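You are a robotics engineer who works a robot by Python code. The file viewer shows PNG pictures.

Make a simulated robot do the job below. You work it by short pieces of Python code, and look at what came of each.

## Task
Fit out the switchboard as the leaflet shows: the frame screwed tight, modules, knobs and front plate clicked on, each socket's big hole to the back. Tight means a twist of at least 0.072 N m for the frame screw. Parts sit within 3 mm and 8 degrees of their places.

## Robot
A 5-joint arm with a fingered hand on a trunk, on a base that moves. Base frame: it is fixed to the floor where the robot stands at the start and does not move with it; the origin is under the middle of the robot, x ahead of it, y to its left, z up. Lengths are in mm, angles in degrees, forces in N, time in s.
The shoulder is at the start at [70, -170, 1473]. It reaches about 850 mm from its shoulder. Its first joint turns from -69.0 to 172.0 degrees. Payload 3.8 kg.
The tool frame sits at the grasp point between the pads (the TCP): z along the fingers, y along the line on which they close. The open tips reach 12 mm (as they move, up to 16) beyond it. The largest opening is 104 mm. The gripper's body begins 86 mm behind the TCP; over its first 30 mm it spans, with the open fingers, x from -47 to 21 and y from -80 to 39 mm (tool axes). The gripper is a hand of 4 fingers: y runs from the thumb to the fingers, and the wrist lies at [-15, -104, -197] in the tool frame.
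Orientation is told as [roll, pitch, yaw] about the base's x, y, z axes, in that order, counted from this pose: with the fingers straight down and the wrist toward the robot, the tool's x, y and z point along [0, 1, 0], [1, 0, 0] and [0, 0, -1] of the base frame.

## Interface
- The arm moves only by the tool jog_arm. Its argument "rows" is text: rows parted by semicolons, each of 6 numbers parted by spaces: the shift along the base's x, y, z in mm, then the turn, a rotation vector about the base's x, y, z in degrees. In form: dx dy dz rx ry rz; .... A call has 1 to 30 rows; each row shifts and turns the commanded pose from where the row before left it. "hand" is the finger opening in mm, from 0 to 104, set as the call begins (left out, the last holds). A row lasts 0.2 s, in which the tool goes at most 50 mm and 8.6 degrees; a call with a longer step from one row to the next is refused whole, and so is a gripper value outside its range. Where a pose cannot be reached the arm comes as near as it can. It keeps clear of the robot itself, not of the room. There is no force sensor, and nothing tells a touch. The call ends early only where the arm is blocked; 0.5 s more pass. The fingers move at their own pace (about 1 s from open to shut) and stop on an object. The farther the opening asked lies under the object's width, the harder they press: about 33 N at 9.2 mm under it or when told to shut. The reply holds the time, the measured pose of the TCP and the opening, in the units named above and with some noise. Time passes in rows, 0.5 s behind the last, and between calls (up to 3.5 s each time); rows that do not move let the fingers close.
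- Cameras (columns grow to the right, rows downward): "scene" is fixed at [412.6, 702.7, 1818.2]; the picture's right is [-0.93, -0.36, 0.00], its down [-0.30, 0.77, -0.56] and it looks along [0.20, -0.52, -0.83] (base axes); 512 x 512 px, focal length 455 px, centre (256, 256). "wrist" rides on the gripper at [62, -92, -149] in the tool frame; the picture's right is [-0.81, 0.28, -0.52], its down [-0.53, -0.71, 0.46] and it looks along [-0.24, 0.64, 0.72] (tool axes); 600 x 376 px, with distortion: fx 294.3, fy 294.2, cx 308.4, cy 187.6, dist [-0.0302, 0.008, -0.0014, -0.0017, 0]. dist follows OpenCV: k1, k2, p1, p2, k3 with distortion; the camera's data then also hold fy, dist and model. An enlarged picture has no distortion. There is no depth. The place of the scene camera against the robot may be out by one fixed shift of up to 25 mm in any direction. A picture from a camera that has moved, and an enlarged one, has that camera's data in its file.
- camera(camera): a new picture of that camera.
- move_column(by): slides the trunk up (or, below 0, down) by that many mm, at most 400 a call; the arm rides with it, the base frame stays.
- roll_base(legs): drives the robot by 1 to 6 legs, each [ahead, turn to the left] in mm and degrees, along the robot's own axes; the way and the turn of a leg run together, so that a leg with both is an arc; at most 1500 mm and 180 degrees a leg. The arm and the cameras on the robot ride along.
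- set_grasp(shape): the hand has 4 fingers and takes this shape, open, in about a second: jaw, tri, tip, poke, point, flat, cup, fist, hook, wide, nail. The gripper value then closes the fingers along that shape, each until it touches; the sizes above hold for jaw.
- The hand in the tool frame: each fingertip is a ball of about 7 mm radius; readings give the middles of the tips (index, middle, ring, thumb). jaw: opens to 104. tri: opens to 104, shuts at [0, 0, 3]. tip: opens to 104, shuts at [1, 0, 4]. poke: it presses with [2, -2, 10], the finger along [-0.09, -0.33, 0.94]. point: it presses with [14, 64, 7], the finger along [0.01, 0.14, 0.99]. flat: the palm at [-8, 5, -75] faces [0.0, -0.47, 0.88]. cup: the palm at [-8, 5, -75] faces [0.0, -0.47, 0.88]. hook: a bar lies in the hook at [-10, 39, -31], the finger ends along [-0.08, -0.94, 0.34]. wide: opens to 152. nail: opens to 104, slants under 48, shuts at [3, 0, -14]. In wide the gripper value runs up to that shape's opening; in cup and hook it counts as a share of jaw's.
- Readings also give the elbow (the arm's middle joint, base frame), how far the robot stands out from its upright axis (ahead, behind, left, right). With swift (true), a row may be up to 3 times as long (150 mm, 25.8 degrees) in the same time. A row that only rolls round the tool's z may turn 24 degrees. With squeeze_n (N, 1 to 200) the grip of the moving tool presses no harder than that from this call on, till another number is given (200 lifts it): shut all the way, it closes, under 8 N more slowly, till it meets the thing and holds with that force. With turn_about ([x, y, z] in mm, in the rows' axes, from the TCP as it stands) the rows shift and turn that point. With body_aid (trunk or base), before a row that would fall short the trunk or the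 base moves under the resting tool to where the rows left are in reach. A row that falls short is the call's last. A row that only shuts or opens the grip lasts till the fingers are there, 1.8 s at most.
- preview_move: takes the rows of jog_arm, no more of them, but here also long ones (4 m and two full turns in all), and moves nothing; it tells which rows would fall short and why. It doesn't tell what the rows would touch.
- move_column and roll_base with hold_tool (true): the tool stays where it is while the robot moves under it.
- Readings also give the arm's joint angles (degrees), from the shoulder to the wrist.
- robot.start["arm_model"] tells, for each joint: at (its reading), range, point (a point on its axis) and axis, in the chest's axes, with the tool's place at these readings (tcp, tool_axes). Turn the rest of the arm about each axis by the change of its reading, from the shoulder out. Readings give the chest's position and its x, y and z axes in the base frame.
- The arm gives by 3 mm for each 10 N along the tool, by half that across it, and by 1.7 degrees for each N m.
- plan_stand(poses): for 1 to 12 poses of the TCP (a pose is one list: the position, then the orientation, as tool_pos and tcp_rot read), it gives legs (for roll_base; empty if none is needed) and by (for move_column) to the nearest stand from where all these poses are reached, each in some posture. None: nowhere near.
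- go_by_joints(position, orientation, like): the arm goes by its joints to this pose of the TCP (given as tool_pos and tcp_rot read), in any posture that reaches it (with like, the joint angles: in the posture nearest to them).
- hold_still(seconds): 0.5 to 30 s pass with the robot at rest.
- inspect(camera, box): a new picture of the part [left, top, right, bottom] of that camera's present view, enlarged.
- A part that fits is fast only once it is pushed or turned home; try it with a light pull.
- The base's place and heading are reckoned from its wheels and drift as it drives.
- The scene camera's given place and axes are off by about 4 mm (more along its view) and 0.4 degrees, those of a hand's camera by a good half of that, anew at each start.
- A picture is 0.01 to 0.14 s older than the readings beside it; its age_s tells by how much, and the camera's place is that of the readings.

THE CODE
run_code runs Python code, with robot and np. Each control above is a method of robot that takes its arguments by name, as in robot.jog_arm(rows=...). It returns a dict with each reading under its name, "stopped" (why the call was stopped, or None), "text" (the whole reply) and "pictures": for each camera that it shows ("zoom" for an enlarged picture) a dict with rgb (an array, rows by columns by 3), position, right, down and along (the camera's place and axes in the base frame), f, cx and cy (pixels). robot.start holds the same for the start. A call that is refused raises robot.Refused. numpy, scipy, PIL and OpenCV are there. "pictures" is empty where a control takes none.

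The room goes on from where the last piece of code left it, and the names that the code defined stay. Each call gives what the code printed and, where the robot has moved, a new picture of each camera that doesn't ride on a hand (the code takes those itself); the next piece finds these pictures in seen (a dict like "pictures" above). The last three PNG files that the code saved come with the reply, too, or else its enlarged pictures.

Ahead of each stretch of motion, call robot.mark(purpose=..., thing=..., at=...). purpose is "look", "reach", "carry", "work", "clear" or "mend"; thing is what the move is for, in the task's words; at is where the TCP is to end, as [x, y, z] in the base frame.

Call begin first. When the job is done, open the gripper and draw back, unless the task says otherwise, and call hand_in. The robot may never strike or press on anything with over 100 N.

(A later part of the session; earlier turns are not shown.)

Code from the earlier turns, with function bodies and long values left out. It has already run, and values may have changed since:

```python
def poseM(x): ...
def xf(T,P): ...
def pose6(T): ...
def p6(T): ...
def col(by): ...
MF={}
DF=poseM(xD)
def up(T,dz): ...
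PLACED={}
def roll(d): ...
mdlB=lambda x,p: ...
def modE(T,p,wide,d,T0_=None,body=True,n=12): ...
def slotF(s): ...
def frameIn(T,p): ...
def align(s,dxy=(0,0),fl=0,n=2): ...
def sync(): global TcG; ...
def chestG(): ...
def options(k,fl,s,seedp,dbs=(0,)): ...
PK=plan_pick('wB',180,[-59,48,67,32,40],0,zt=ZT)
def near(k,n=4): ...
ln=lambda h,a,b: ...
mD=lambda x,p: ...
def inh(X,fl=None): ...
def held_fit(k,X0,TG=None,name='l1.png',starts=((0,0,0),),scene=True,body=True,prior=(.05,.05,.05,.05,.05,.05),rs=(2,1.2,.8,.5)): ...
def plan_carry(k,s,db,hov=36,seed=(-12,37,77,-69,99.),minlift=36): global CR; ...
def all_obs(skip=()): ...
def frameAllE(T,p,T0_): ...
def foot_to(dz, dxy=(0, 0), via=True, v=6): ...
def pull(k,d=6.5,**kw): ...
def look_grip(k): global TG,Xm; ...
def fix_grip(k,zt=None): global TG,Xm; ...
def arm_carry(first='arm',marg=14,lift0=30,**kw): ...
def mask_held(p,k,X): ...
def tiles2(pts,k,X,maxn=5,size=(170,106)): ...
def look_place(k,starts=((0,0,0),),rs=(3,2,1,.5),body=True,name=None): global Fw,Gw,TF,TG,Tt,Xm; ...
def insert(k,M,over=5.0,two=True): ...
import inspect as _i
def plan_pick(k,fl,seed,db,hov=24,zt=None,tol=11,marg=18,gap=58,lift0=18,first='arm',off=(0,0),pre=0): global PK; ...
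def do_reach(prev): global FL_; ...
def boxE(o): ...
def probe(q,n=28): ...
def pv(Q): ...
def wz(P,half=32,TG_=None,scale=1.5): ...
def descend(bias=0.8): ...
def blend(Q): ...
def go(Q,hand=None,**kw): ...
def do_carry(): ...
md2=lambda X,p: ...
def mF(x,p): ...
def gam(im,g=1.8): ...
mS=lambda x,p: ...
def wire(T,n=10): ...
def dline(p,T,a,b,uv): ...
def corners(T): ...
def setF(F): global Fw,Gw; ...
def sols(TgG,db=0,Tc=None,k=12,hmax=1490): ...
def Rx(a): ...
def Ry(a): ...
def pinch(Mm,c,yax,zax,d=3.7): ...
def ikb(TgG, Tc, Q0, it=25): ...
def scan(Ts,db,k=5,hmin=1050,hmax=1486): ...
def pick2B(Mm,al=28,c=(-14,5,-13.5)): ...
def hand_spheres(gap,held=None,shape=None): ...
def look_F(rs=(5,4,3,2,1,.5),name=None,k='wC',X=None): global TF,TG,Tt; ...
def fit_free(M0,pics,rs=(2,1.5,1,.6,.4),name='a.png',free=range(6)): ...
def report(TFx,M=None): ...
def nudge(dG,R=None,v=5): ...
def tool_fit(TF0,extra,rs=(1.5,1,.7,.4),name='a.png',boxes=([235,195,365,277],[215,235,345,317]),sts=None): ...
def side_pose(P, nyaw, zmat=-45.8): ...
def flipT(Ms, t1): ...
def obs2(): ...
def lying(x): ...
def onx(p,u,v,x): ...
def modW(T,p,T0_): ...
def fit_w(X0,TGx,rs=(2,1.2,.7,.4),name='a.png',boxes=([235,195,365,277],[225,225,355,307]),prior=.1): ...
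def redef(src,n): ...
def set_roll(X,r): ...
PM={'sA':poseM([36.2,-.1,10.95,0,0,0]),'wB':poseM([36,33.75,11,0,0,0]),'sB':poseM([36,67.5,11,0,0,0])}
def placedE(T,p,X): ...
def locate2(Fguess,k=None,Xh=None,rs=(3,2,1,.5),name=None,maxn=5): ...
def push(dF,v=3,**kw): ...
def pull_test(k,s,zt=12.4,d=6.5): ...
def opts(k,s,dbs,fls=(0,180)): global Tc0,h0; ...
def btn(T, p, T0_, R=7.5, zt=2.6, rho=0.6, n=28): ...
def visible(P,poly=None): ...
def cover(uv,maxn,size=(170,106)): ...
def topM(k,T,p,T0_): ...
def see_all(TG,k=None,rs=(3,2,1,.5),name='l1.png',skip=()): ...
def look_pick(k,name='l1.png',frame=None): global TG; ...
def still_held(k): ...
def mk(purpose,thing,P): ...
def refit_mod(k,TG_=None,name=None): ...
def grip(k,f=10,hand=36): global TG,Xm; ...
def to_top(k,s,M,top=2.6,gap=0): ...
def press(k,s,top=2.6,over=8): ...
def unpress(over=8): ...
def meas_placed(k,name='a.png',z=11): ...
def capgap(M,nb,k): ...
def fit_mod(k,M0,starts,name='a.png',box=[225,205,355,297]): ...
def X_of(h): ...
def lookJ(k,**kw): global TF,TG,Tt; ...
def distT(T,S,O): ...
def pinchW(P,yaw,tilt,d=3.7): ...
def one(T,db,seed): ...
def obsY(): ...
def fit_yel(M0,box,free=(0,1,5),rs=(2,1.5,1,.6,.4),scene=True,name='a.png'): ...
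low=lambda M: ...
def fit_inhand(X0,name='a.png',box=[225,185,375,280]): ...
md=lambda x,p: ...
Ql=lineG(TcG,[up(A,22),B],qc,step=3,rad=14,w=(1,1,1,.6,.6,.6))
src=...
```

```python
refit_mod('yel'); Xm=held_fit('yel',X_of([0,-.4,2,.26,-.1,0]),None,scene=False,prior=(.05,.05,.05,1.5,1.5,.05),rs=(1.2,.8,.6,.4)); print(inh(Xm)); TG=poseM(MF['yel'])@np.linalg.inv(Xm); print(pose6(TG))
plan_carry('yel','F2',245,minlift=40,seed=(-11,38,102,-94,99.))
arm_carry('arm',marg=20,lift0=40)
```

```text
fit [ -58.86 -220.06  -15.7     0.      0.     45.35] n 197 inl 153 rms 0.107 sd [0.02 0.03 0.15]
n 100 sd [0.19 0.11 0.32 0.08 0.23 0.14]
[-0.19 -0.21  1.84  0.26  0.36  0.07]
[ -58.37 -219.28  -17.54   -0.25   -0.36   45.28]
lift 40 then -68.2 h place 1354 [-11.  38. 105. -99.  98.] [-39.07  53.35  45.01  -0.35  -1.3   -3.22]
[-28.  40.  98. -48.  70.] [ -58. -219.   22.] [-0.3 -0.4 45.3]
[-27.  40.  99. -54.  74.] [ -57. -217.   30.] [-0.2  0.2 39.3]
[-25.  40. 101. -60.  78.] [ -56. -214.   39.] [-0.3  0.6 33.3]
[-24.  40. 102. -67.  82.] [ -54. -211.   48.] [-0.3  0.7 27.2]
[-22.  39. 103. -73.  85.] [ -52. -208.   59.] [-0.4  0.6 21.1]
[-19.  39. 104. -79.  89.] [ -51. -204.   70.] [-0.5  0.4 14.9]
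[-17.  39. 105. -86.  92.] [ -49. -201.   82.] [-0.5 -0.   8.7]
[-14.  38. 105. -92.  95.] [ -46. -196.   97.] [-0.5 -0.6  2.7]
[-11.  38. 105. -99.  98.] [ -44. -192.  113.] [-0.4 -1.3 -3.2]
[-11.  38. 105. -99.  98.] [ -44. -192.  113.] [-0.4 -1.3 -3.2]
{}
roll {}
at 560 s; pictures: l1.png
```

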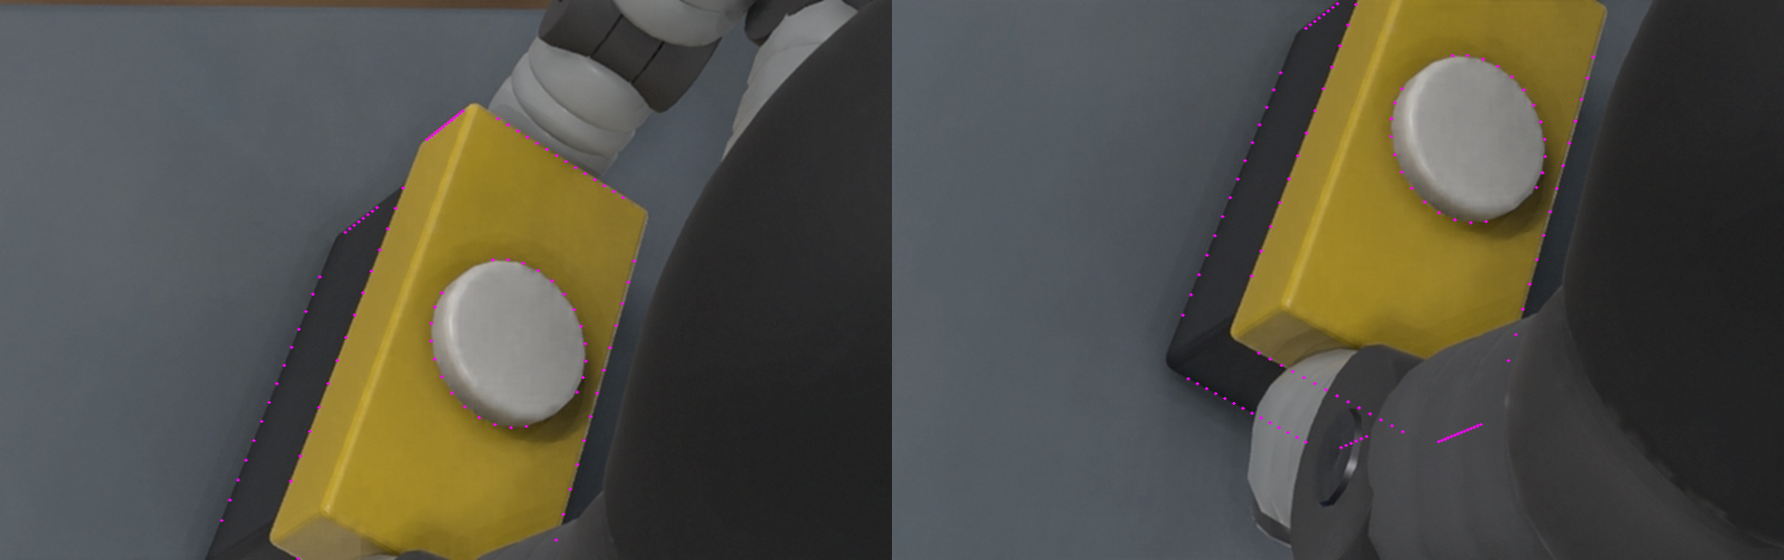

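```python
MEND=False
do_carry()
src='''def look_arrive(k):
    global Tt,TF,TG,Xm
    Xm=held_fit(k,Xm,None,scene=False,name=None,prior=(.2,.2,.4,.3,.3,.05),rs=(1.2,.8,.6,.4)); Tt,F=locate2(Fw,k,Xm,rs=(5,4,3,2,1,.5)); TF=np.linalg.inv(F)@Tt; TG=DF@TF; return joint_place(k)
'''
redef(src,'look_arrive'); M=look_arrive('yel')
```

```text
t 561.0 tcp [530.6, -81.0, 876.0] [-0.1, -0.2, 31.4] gap 38.7 q [-28.7  40.7  98.5 -48.6  70.5] base [18.2, -266.4, 74.9] chest [19.4, -266.3, 1441.9]  
n 110 sd [0.12 0.08 0.18 0.18 0.15 0.11]
held [-0.28 -0.21 -0.25  0.43 -0.4   0.3 ]
t 563.6 tcp [551.9, -56.1, 963.8] [-0.4, -1.1, -17.1] gap 38.7 q [-10.7  38.4 105.6 -98.8  98. ] base [18.2, -266.4, 74.9] chest [18.6, -267.2, 1443.0]  
   cmd [550.85 -56.95 963.82  -0.47  -1.1  -17.17] dq [ 0.19  0.03  0.12 -0.21 -0.13]
n 114 sd [0.13 0.09 0.23 0.15 0.16 0.14]
held [-0.49 -0.06  0.07  0.33 -0.59  0.43]
t 565.6 tcp [615.2, 192.6, 965.3] [-0.4, -1.2, -16.7] gap 38.7 q [-10.7  38.4 105.5 -98.8  98. ] base [84.6, -20.4, 75.5] chest [83.0, -22.9, 1441.8]  
t 567.0 tcp [615.3, 192.9, 896.2] [-0.4, -1.2, -16.7] gap 38.6 q [-10.8  38.4 105.6 -98.8  98.1] base [84.6, -20.3, 75.5] chest [83.1, -21.1, 1375.0]  
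n 107 sd [0.15 0.1  0.25 0.25 0.2  0.17]
frame fit [ 0.71 -1.93  0.27 -0.19 -0.14 -0.13] inl [111, 107, 106, 106, 67, 65, 65, 62, 60]
joint [ 0.21  0.36 -1.14 -0.29 -0.41 -0.13 -0.23  0.11  0.34  0.07 -0.71  0.21] n 296 sd [0.06 0.05 0.08 0.02 0.05 0.02 0.14 0.09 0.23 0.26 0.17 0.12]
TF [-38.37  68.26  41.6   -0.51  -1.19   0.28] in hand [-0.83 -0.21  2.55  0.85  0.63  0.21] 
module [-39.95  68.06  44.11   0.33  -0.56   0.49] foot [-39.66  68.24  14.11] slot [-36.    56.25]
at 567 s; pictures: scene, l1.png, a.png
```

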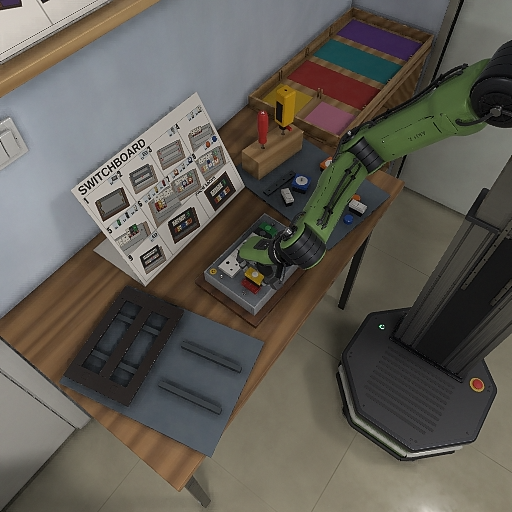

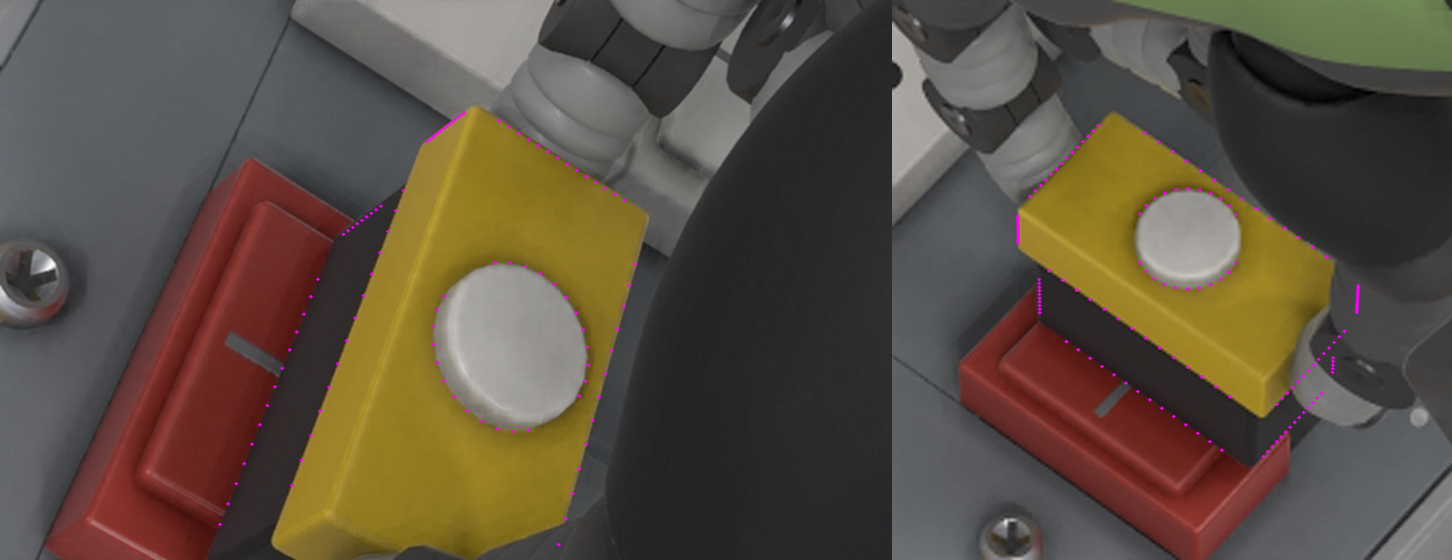

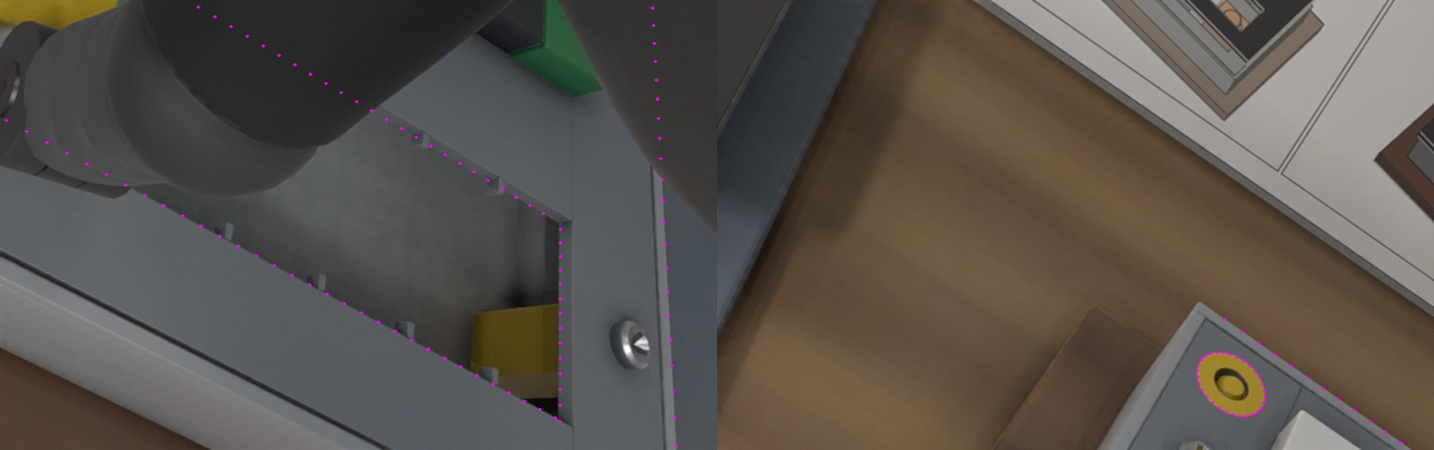

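```python
redef(_i.getsource(foot_to).replace("lean=0,yaw=0):","lean=0,yaw=0,rise=0):").replace("pts=[Pa]+(","pts=[Pa,Pa+[0,0,rise]+.15*(Pb-Pa)*[1,1,0],np.r_[Pb[:2]+[0,-.5],Pa[2]+rise],Pb] if rise else [Pa]+("),'foot_to')
print(p6(PM['red']))
foot_to(22,(-.1,-.2),lean=0.8,yaw=0.2,rise=2.5)
M=lookJ('yel'); print(capgap(M,'red','yel'))
```

```text
[-36.42  78.55  11.     0.     0.     0.24]
end module [-36.48  55.66  32.99   0.74  -0.72   0.19]
t 568.5 tcp [617.2, 180.3, 884.3] [-0.1, -1.3, -17.1] gap 38.6 q [-13.4  38.8 105.2 -96.2 100.2] base [84.6, -20.3, 75.5] chest [83.3, -21.2, 1375.0]  
   cmd [614.03 179.59 885.77  -0.05  -1.3  -17.18] dq [ 0.1  -0.02 -0.2   0.18 -0.11]
frame fit [-0.16  0.21 -0.47  0.05  0.05  0.06] inl [121, 119, 117]
joint [-0.08 -0.2   0.12  0.08  0.03  0.06  0.23 -0.08 -0.56  0.75 -0.04 -0.13] n 320 sd [0.04 0.04 0.07 0.02 0.04 0.02 0.11 0.08 0.19 0.11 0.26 0.11]
TF [-34.54  56.61  30.3   -0.13  -1.32  -0.01] in hand [-0.61 -0.29  1.98  1.6   0.59  0.08] 
module [-35.89  56.33  32.25   1.47  -0.72   0.07] foot [-35.51  57.1    2.27] slot [-36.    56.25]
[-0.02  0.11]
at 568 s; pictures: scene, l1.png, a.png
```

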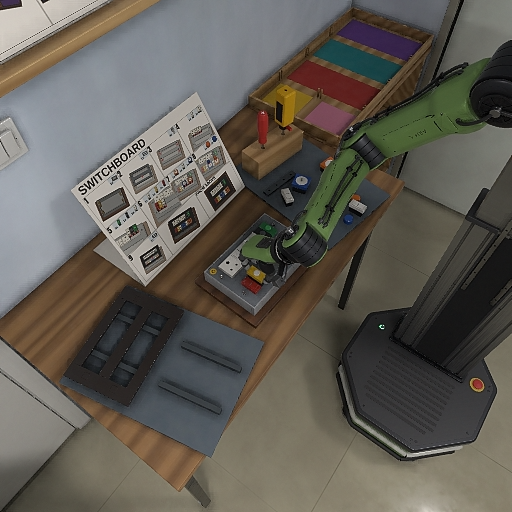

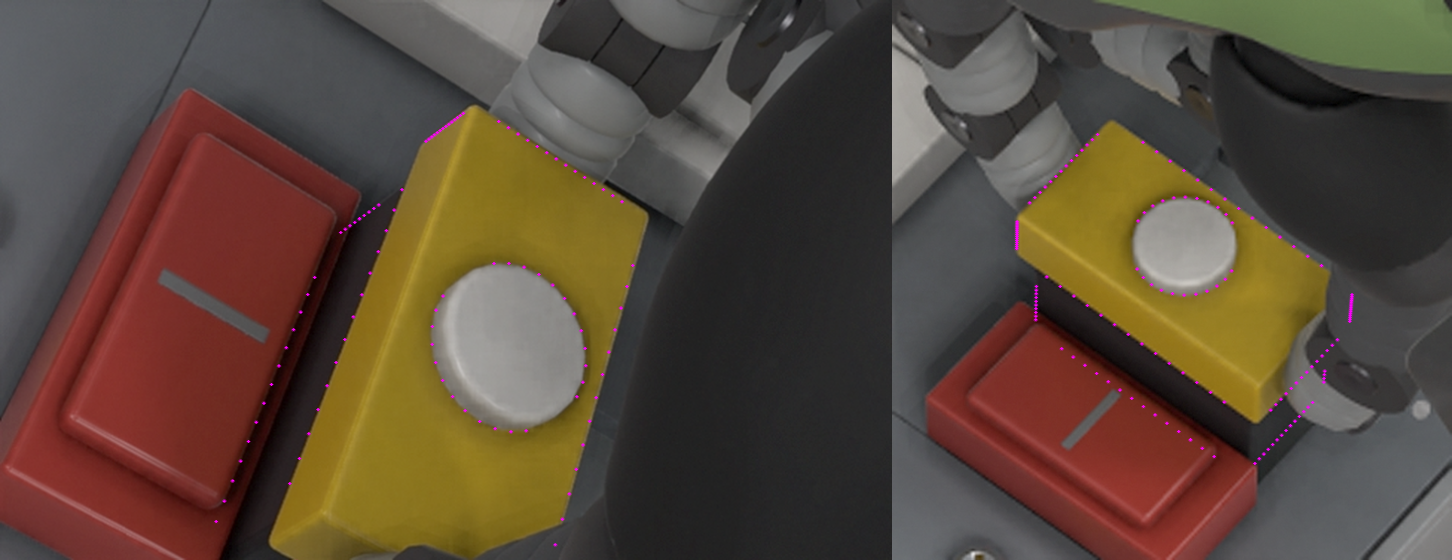

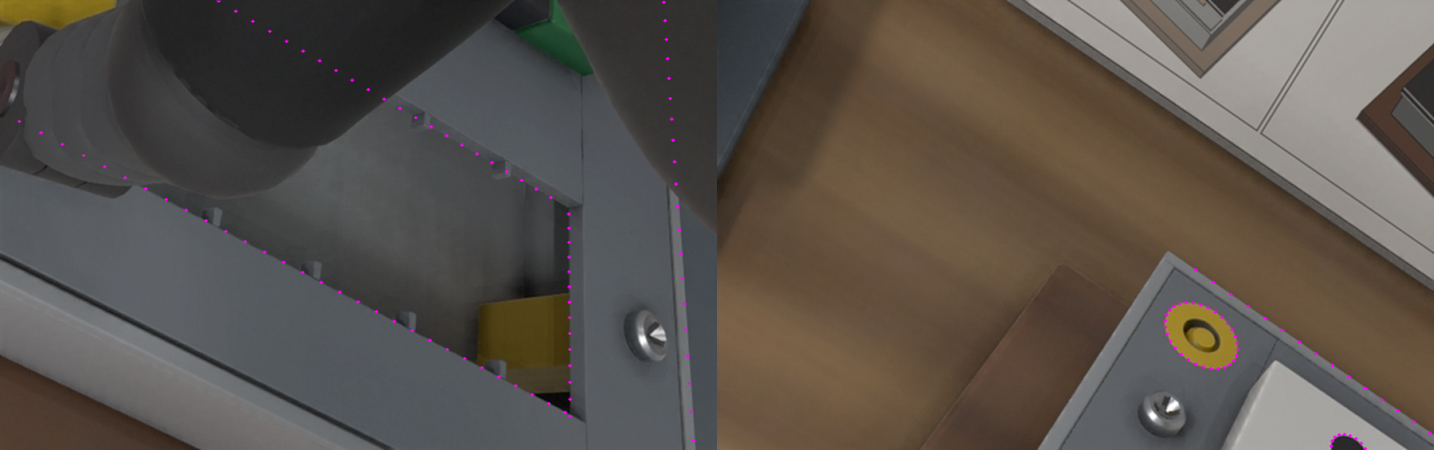

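```python
Xm=X_of([-0.65,-0.27,2.1,0.9,0.5,0.1])
foot_to(13.5,(-.1,-.25),lean=0.8,yaw=0.2,v=4)
M=lookJ('yel',body=False,pX=(1,1,1.5,4,1,.1)); print(capgap(M,'red','yel'))
```

```text
end module [-36.23  55.59  24.5    0.78  -0.25   0.2 ]
t 569.6 tcp [614.8, 179.8, 877.7] [0.0, -0.7, -17.1] gap 38.6 q [-13.4  38.2 104.1 -95.  100.1] base [84.6, -20.4, 75.5] chest [83.3, -21.3, 1375.0]  
   cmd [614.13 179.43 877.47  -0.03  -0.72 -17.  ] dq [ 0.08 -0.06  0.13 -0.26  0.02]
frame fit [ 0.59  0.67 -0.65 -0.14 -0.13 -0.21] inl [106, 105, 102]
joint [ 0.26  0.33 -0.48 -0.21 -0.13 -0.16 -0.09  0.12  0.34  0.66 -0.5  -0.22] n 254 sd [0.05 0.04 0.09 0.03 0.04 0.02 0.11 0.09 0.23 0.28 0.21 0.11]
TF [-35.26  55.57  22.66  -0.06  -0.72   0.01] in hand [-0.74 -0.15  2.44  1.56  0.01 -0.13] 
module [-36.73  55.42  25.08   1.5   -0.71  -0.12] foot [-36.35  56.21  -4.91] slot [-36.    56.25]
[0.8  1.09]
at 570 s; pictures: scene, l1.png, a.png
```

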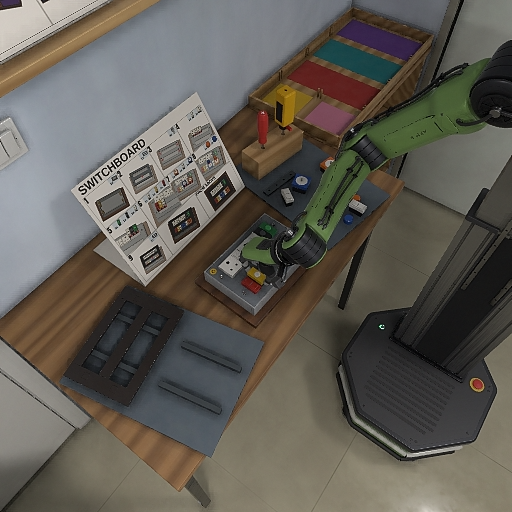

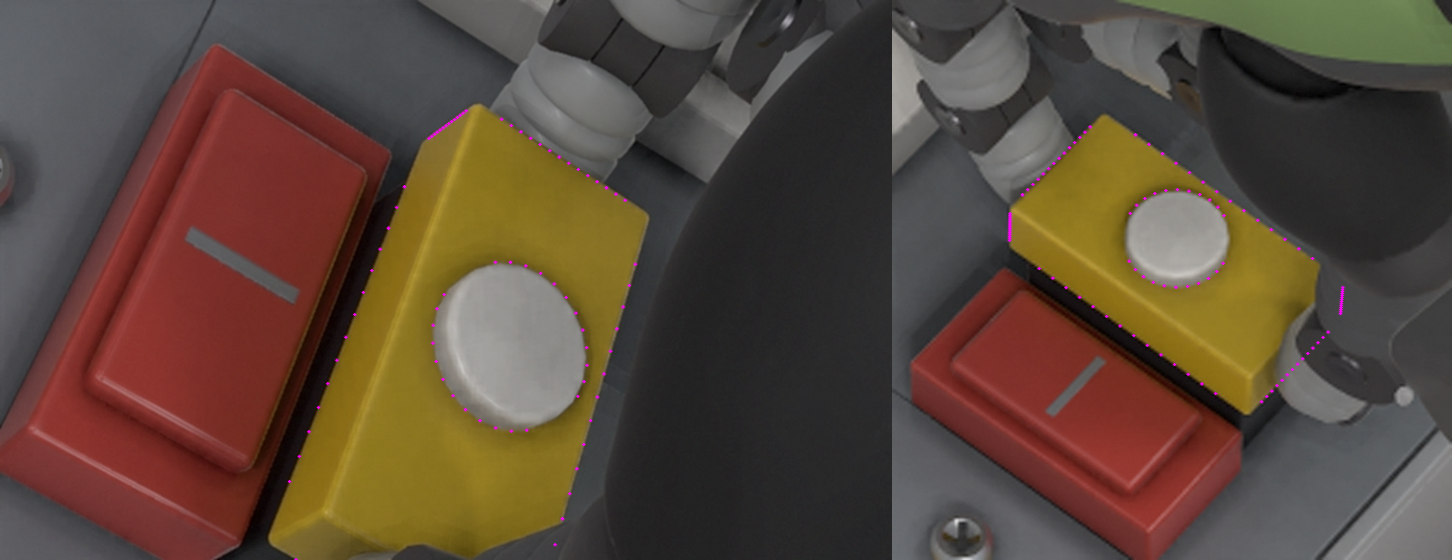

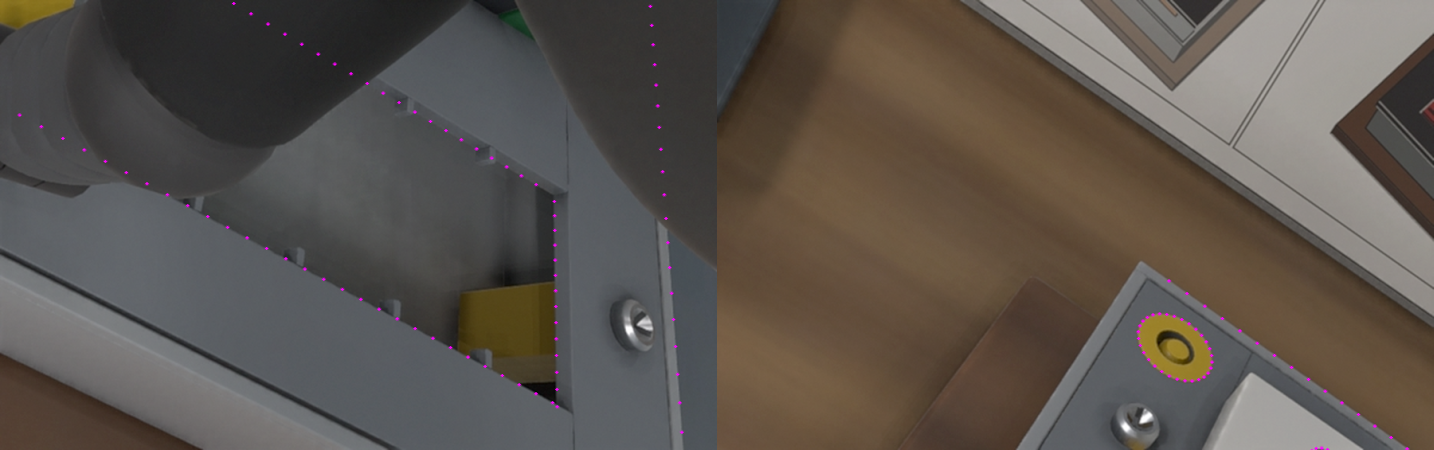

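```python
mk('work','yellow module',xf(DF,[-34.8,55.5,13.5]))
push([.5,-.4,-9.5],v=4,squeeze_n=9)
M=lookJ('yel',body=False); print(capgap(M,'red','yel'))
```

```text
t 570.6 tcp [616.5, 179.5, 868.6] [-0.1, -0.2, -17.0] gap 38.6 q [-13.3  37.7 102.4 -93.2  99.9] base [84.6, -20.3, 75.5] chest [82.8, -21.5, 1375.0]  
   cmd [613.58 179.04 868.86   0.    -0.1  -17.09] dq [ 0.06  0.09 -0.02  0.01 -0.08]
frame fit [ 0.83 -0.06  0.63 -0.03 -0.05  0.11] inl [123, 122, 117, 112, 110, 107, 58]
joint [-0.03 -0.06 -0.03  0.04 -0.    0.03  0.51 -0.38 -0.17 -1.58  0.84  0.08] n 239 sd [0.05 0.04 0.09 0.03 0.04 0.02 0.12 0.09 0.21 0.34 0.27 0.16]
TF [-34.69  55.79  14.03  -0.04  -0.17   0.12] in hand [-0.23 -0.53  2.26 -0.02  0.84 -0.03] 
module [-35.63  55.25  16.29  -0.05   0.68   0.09] foot [-35.98  55.22 -13.71] slot [-36.    56.25]
[1.35 1.47]
at 571 s; pictures: scene, l1.png, a.png
```

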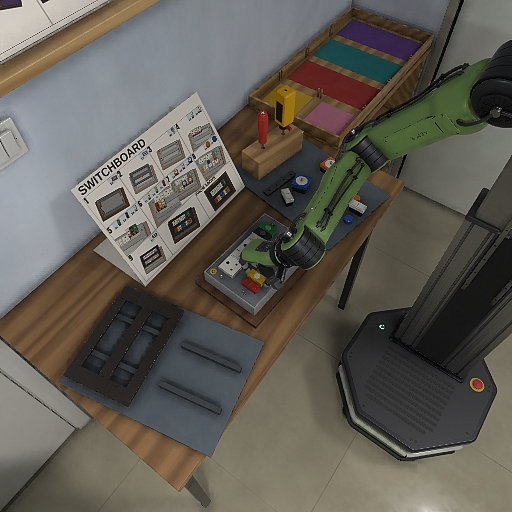

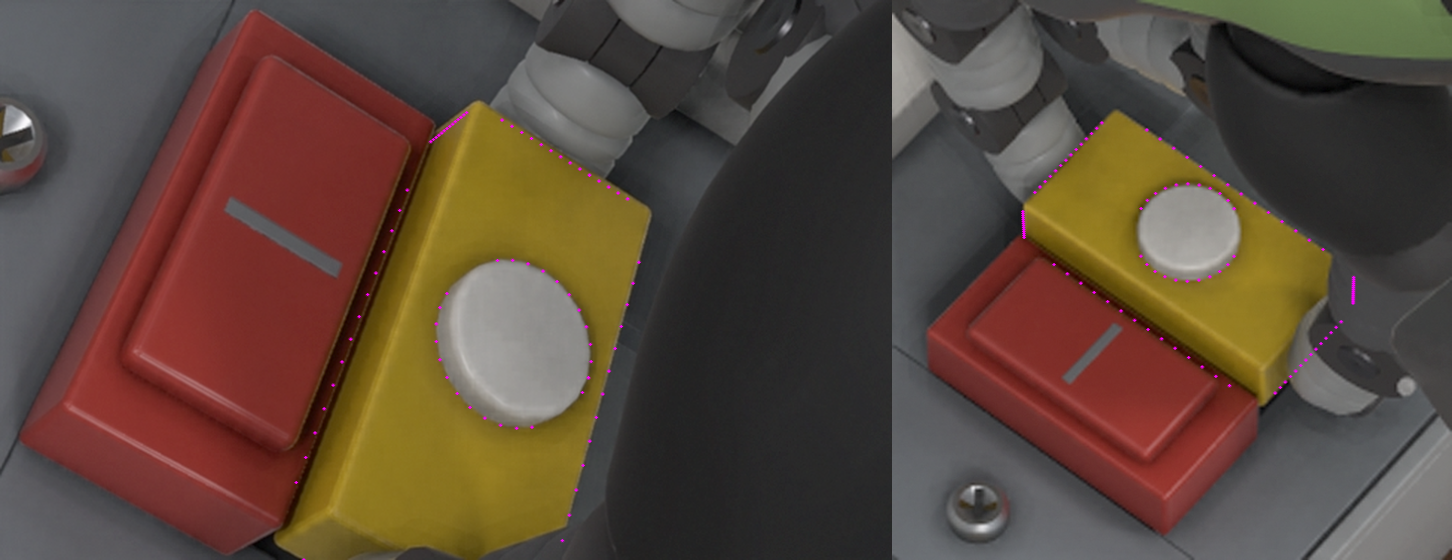

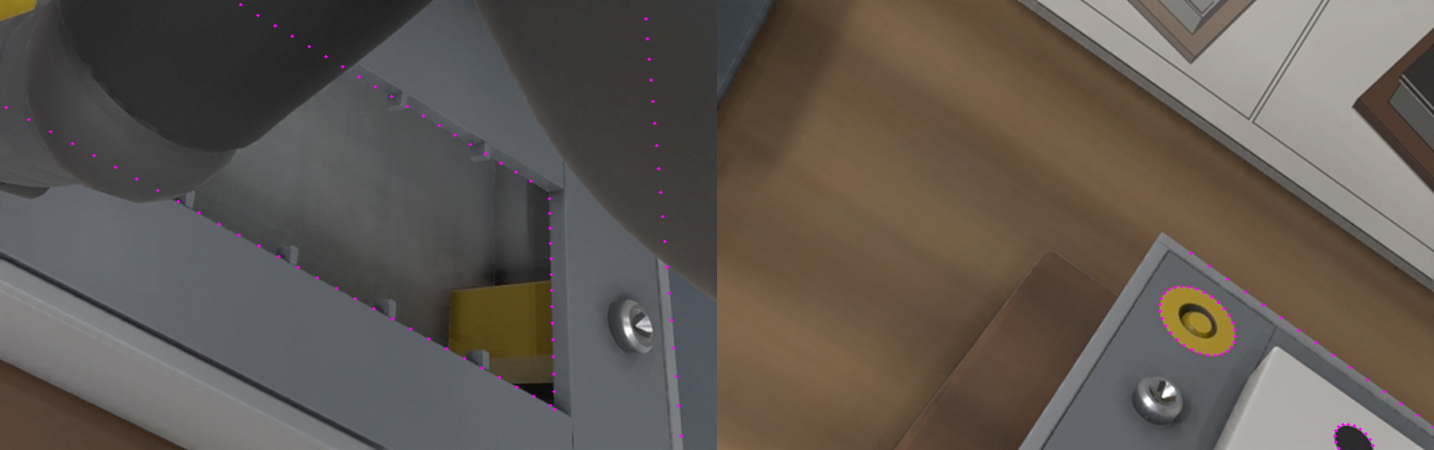

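```python
Mc=to_top('yel','F2',M,top=2.6)
```

```text
t 573.0 tcp [616.1, 179.6, 885.3] [0.1, -1.3, -17.0] gap 53.0 q [-13.8  39.  105.7 -96.2 100.6] base [84.6, -20.3, 75.5] chest [83.4, -21.1, 1375.0]  
   cmd [613.87 180.12 887.81  -0.07  -1.39 -17.2 ] dq [-0.38  0.09 -0.03  0.61  0.31]
t 575.7 tcp [615.9, 179.3, 885.1] [0.1, -1.3, -17.0] gap 0.1 q [-13.8  38.9 105.7 -96.2 100.6] base [84.6, -20.3, 75.5] chest [83.3, -21.2, 1375.0]  
frame fit [ 0.51 -0.8   0.49 -0.1  -0.08 -0.06] inl [142, 136, 130]
TF [-35.25  55.1   30.78   0.2   -1.3    0.1 ]
[[1.2, 5.0, 4.0], [-9.1, -3.5, -47.0], [-24.8, -7.0, -55.8], [0.3, -6.8, 2.3]]
yel 156 [-35.99  55.72  17.35   0.46  -0.04   0.55]
at 576 s; pictures: scene, a.png
```

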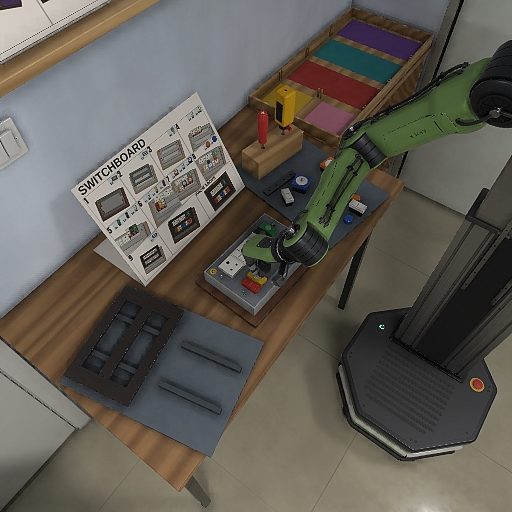

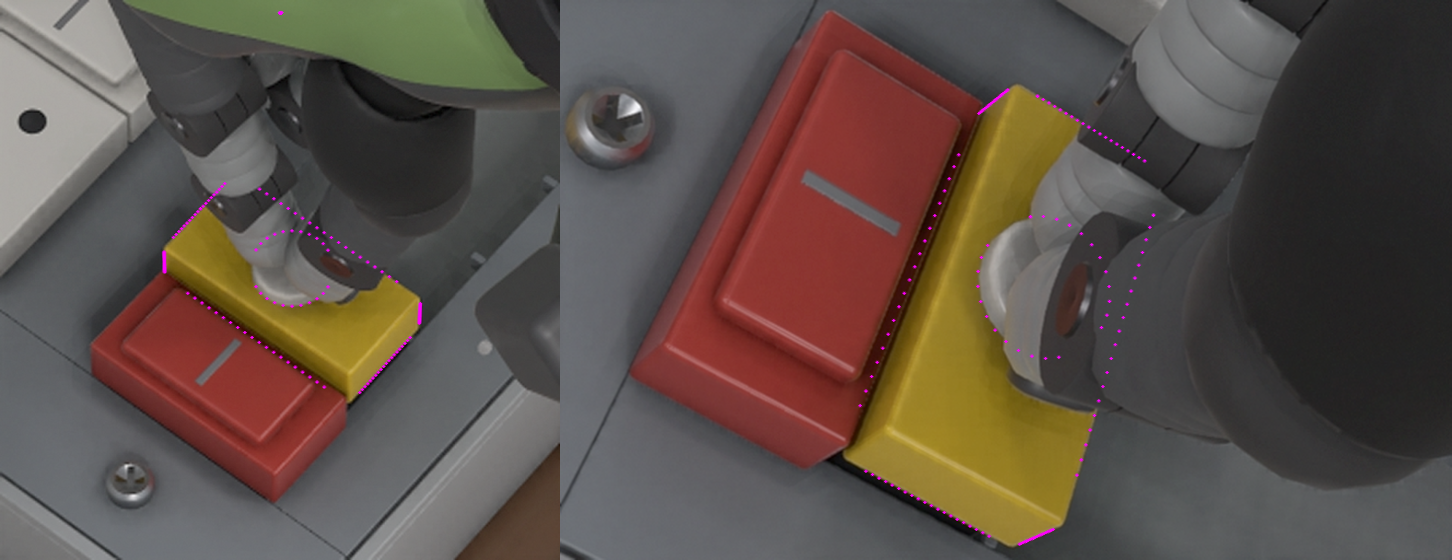

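```python
mk('work','yellow module',xf(DF,[-35,56,23]))
Mp=press('yel','F2',top=2.6,over=7.5)
```

```text
t 577.0 tcp [614.7, 178.9, 876.4] [0.2, -0.8, -17.0] gap 0.1 q [-13.6  38.3 103.9 -94.3 100.3] base [84.6, -20.3, 75.5] chest [81.3, -21.8, 1374.5]  
   cmd [612.8  176.74 872.47   0.28  -0.58 -17.06] dq [ 0.43  0.16  0.5  -0.78 -0.31]
frame fit [-0.88 -0.56 -0.06  0.22  0.14  0.2 ] inl [140, 135, 134, 134, 134, 124, 124]
TF [-34.97  55.59  22.09   0.01  -0.98   0.07]
[[2.2, 3.6, 4.0], [-8.1, -3.6, -56.1], [-25.0, -4.5, -64.2], [-1.8, -6.5, 3.6]]
yel 123 [-36.39  56.03  11.59  -0.09  -0.53  -0.21]
at 577 s; pictures: scene, a.png
```

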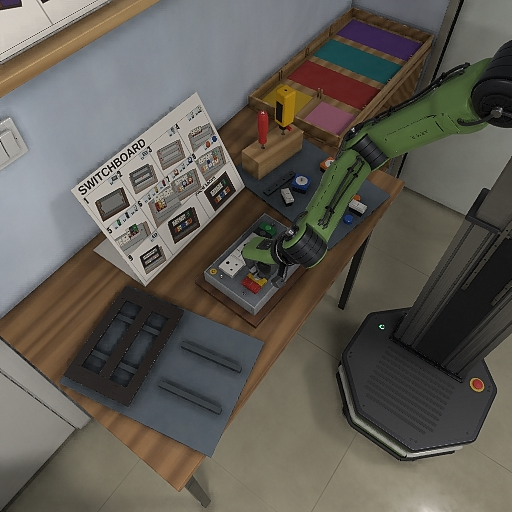

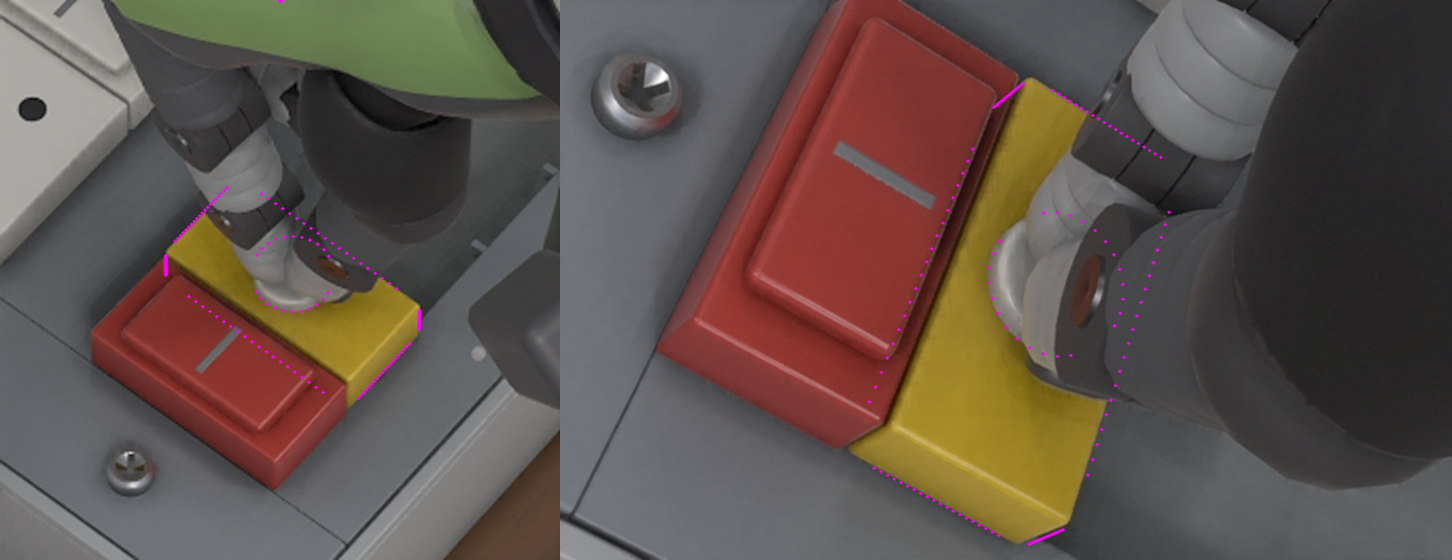

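```python
unpress(7.5)
Mp=pull_test('yel','F2')
S0=slotF('F1'); _=fit_mod('red',S0,[S0,up(S0,1.5)],name='b.png',box=[195,170,325,262])
```

```text
t 578.1 tcp [614.2, 179.3, 882.5] [-0.2, -1.0, -17.0] gap 0.1 q [-13.5  38.5 104.9 -95.9 100.1] base [84.6, -20.4, 75.5] chest [85.2, -21.1, 1375.7]  
   cmd [615.95 182.49 887.85   0.23  -1.23 -16.98] dq [-0.27 -0.29 -0.6   0.43 -0.05]
frame fit [-0.87  1.48 -1.03  0.09  0.15 -0.01] inl [167, 164, 156]
TF [-35.05  55.8   27.3   -0.35  -1.24  -0.09]
t 581.3 tcp [613.6, 179.8, 868.8] [0.4, 0.1, -17.1] gap 51.0 q [-13.5  37.7 102.6 -92.9 100.4] base [84.6, -20.3, 75.5] chest [85.1, -21.2, 1375.8]  
   cmd [614.51 179.52 868.1    0.14   0.11 -17.01] dq [-0.03  0.24  0.2   0.01  0.35]
frame fit [ 0.62 -1.21 -0.1   0.04  0.18 -0.1 ] inl [150, 148, 145]
TF [-35.18  56.1   13.31   0.18  -0.18  -0.07]
t 582.4 tcp [613.5, 179.5, 868.4] [0.4, 0.1, -17.1] gap 42.4 q [-13.6  37.7 102.6 -92.9 100.4] base [84.6, -20.4, 75.5] chest [85.0, -21.2, 1375.7]  
[[-0.4, 27.3, 4.5], [-8.4, -3.7, -51.6], [-25.1, -7.0, -60.0], [-0.1, -27.7, 3.1]]
t 583.5 tcp [613.3, 180.5, 874.4] [-0.1, -0.4, -17.1] gap 33.4 q [-13.3  38.  103.7 -94.5 100.1] base [84.6, -20.3, 75.5] chest [85.3, -21.1, 1375.8]  
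   cmd [615.69 179.57 875.84   0.36  -0.53 -17.13] dq [ 0.39 -0.15 -0.06 -0.4  -0.44]
[[1.1, 20.4, 2.4], [-8.8, -3.4, -55.1], [-24.5, -5.3, -61.7], [0.3, -21.3, 2.4]]
frame fit [-0.02 -0.18  0.14  0.13  0.15  0.05] inl [146, 143, 139]
TF [-35.64  56.36  20.    -0.23  -0.64  -0.09]
yel 100 [-36.18  56.4   11.28  -0.52   0.21  -0.45]
red 188 [-36.77  78.62  11.69   0.43  -0.17  -0.14]
at 584 s; pictures: scene, a.png, b.png
```

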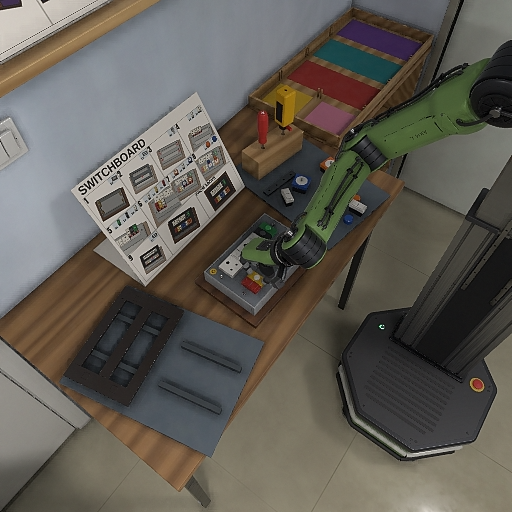

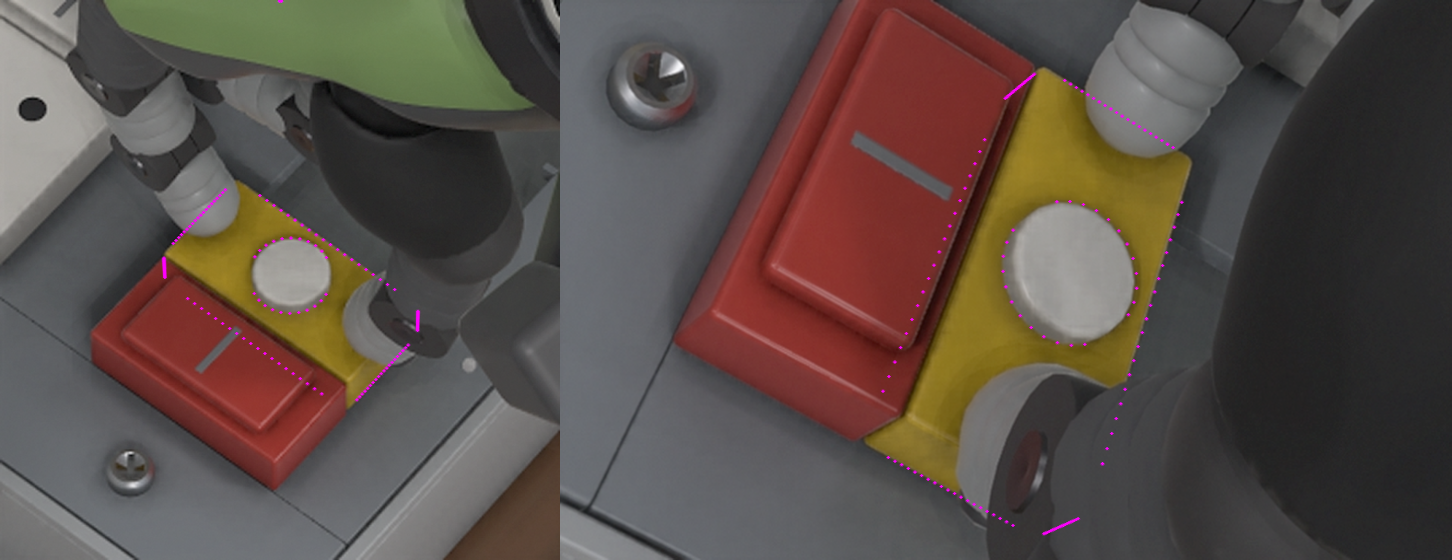

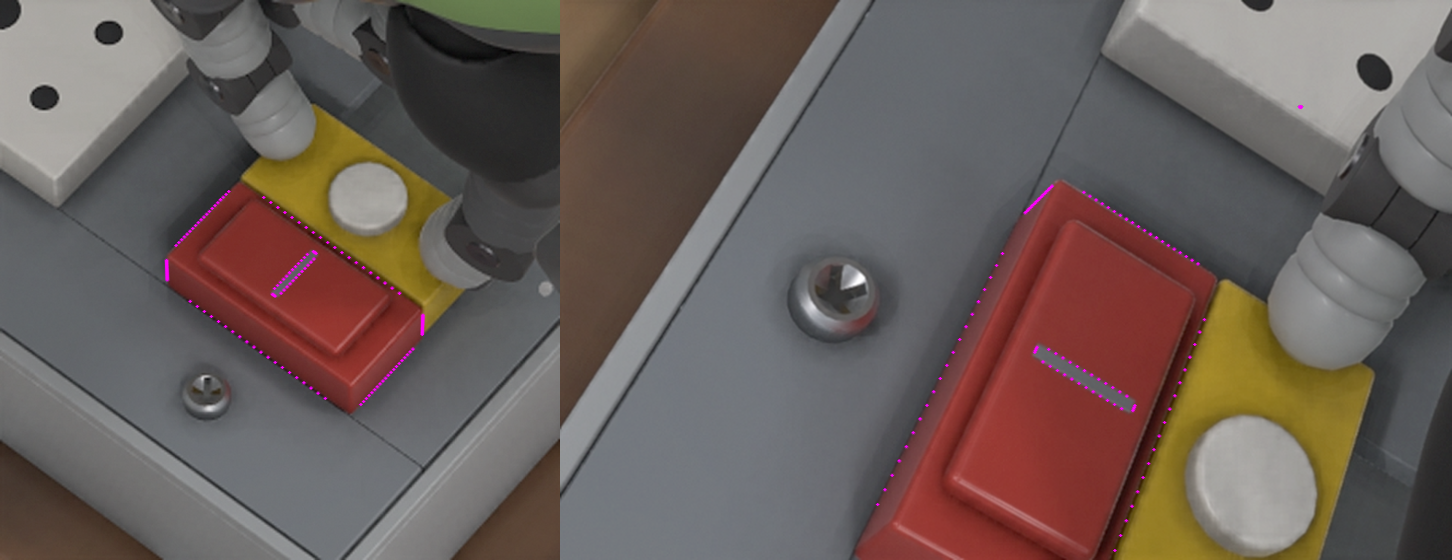

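```python
PLACED['yel']=slotF('F2'); frameAllE.c.clear()
opts('wD','F3',[-260,-240,-220,-200,-150,-100,-70,-50,-30,0],fls=(0,180))
opts('wA','F3',[-280,-260,-240,-220],fls=(0,180))
```

```text
-260 [  8  33  48 -75 115] h1457 m40 | [-62  98  63  57  51] h1235 m4 | -
-240 [  6  33  45 -71 116] h1474 m43 | [-63  96  63  56  48] h1248 m3 | -
-220 [  5  32  43 -68 117] h1490 m41 | [-64  94  64  56  46] h1260 m1 | -
-200 [  3  32  41 -64 118] h1503 m39 | [-65  92  64  56  44] h1271 m0 | -
-150 - | - | -
-100 - | - | [   3   37  102 -105   90] h1290 m9
-70 - | - | [  -4   37  102 -100   94] h1328 m15
-50 - | - | [ -8  37 102 -97  97] h1347 m18
-30 - | - | [-12  37 102 -94  99] h1363 m20
0 - | - | [-18  38 103 -90 103] h1381 m24
-280 [ -31   41  132 -107  111] h1277 m7 | - | -
-260 [ -36   43  133 -105  114] h1282 m10 | - | -
-240 [ -41   45  134 -103  118] h1283 m9 | - | -
-220 [ -46   47  136 -101  123] h1282 m7 | - | -
at 584 s; pictures: none, as the robot has not moved
```

```python
plan_pick('wD',0,[6,33,45,-71,116],-240,first='arm',marg=22)
```

```text
[-13.  38. 104. -94. 100.] [-39.  54. 124.] [-0.1 -0.6 -3.2]
[-12.  37. 100. -94. 103.] [-33.  54. 112.] [ 0.5 -0.1 -6.9]
[-12.  37.  99. -95. 104.] [-25.  47. 109.] [-0.5 -1.  -9.9]
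[-11.  37.  96. -95. 106.] [-16.  42. 104.] [ -0.8  -1.5 -13.1]
[ -9.  36.  91. -93. 108.] [-12.  45.  87.] [  0.2  -0.5 -17.1]
[ -7.  35.  88. -94. 110.] [-7. 42. 80.] [ -0.4  -0.7 -20.4]
[ -6.  37.  86. -97. 110.] [11. 27. 87.] [ -3.1  -3.6 -23.1]
[ -3.  37.  76. -93. 112.] [41. 16. 68.] [ -3.3  -5.1 -28.1]
[  3.  34.  54. -78. 117.] [66.  7.  5.] [  0.2  -2.1 -36.1]
[  3.  34.  54. -78. 117.] [66.  7.  5.] [  0.2  -2.1 -36.1]
{'box': -12, 'pwB': -15, 'psB': 0, 'psA': 4, 'pwC': 28}
roll {'box': -12, 'wD': 9, 'blu': 24, 'pwB': -13, 'psB': 0, 'psA': -10, 'pwC': -14, 'pblk': -14, 'pgrn': -14}
down {'wD': 9, 'blu': 24}
pre 101.0 post 0.0 ideal 101.0 pick [  6.  33.  45. -71. 116.] hover [  3.  34.  54. -78. 117.] [  62.14 -233.06    6.37    0.22   -2.06  -36.06] grasp [  62.24 -233.41  -17.21   -0.      0.03  -36.23]
at 584 s; pictures: none, as the robot has not moved
```

```python
plan_pick('wD',0,[6,33,45,-71,116],-240,first='roll',marg=22)
```

```text
[-13.  38. 104. -94. 100.] [ -42. -186.  125.] [-0.1 -0.6 -3.2]
[-12.  37.  97. -93. 102.] [ -26. -192.  104.] [-0.7 -0.6 -7.7]
[-10.  37.  91. -91. 104.] [  -9. -197.   87.] [ -1.1  -1.  -12. ]
[ -8.  36.  85. -89. 106.] [   7. -203.   71.] [ -1.3  -1.3 -16.2]
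[ -6.  36.  78. -86. 109.] [  19. -211.   53.] [ -1.4  -1.4 -20.4]
[ -4.  35.  72. -84. 111.] [  31. -217.   39.] [ -1.3  -1.6 -24.5]
[ -2.  35.  67. -83. 113.] [  47. -220.   31.] [ -0.6  -2.1 -28.4]
[  1.  35.  61. -80. 115.] [  59. -224.   23.] [  0.1  -2.4 -32.3]
[  3.  34.  54. -78. 117.] [  62. -233.    6.] [  0.2  -2.1 -36.1]
[  3.  34.  54. -78. 117.] [  62. -233.    6.] [  0.2  -2.1 -36.1]
{'wD': 9, 'blu': 24}
roll {}
down {'wD': 9, 'blu': 24}
pre 101.0 post 0.0 ideal 101.0 pick [  6.  33.  45. -71. 116.] hover [  3.  34.  54. -78. 117.] [  62.14 -233.06    6.37    0.22   -2.06  -36.06] grasp [  62.24 -233.41  -17.21   -0.      0.03  -36.23]
at 584 s; pictures: none, as the robot has not moved
```

```python
do_reach('yellow module')
meas_placed('yel'); meas_placed('red',name=None)
look_pick('wD')
```

```text
t 584.5 tcp [613.1, 180.2, 873.9] [-0.1, -0.4, -17.1] gap 56.0 q [-13.4  38.  103.6 -94.5 100.1] base [84.6, -20.4, 75.5] chest [85.1, -21.1, 1375.8]  
t 586.2 tcp [615.5, 180.8, 975.0] [0.3, -0.5, -17.3] gap 56.2 q [-13.6  38.2 103.9 -94.3 100.5] base [84.6, -20.4, 75.5] chest [84.8, -21.3, 1474.5]  
t 588.2 tcp [554.1, -55.8, 974.6] [0.3, -0.6, -17.5] gap 56.2 q [-13.6  38.2 104.  -94.4 100.6] base [22.3, -255.9, 75.1] chest [23.1, -251.9, 1473.8]  
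t 590.3 tcp [642.4, -128.7, 856.2] [0.3, -1.9, -50.4] gap 56.2 q [  2.9  34.2  54.5 -78.  117.1] base [22.3, -255.9, 75.1] chest [21.4, -255.7, 1473.3]  
   cmd [ 641.98 -128.22  855.41    0.32   -1.84  -50.33] dq [-0.15  0.04  0.18 -0.16 -0.03]
fit [-36.15  56.15  11.     0.     0.     0.01] n 134 inl 131 rms 0.082 sd [0.02 0.03 0.15]
fit [-36.5   78.23  11.     0.     0.    -0.09] n 134 inl 131 rms 0.058 sd [0.02 0.02 0.14]
['wD'] fit [-1.91 -1.15  2.62 -0.02  0.06 -0.23] [144, 144, 144]
read [  61.62 -240.02    3.66    0.11   -2.13  -36.34] 
seen [  63.53 -238.86    1.05    0.16   -2.17  -36.12] 
goal [  62.24 -233.41  -17.22    0.      0.    -36.23]
at 590 s; pictures: scene, a.png, l1.png
```

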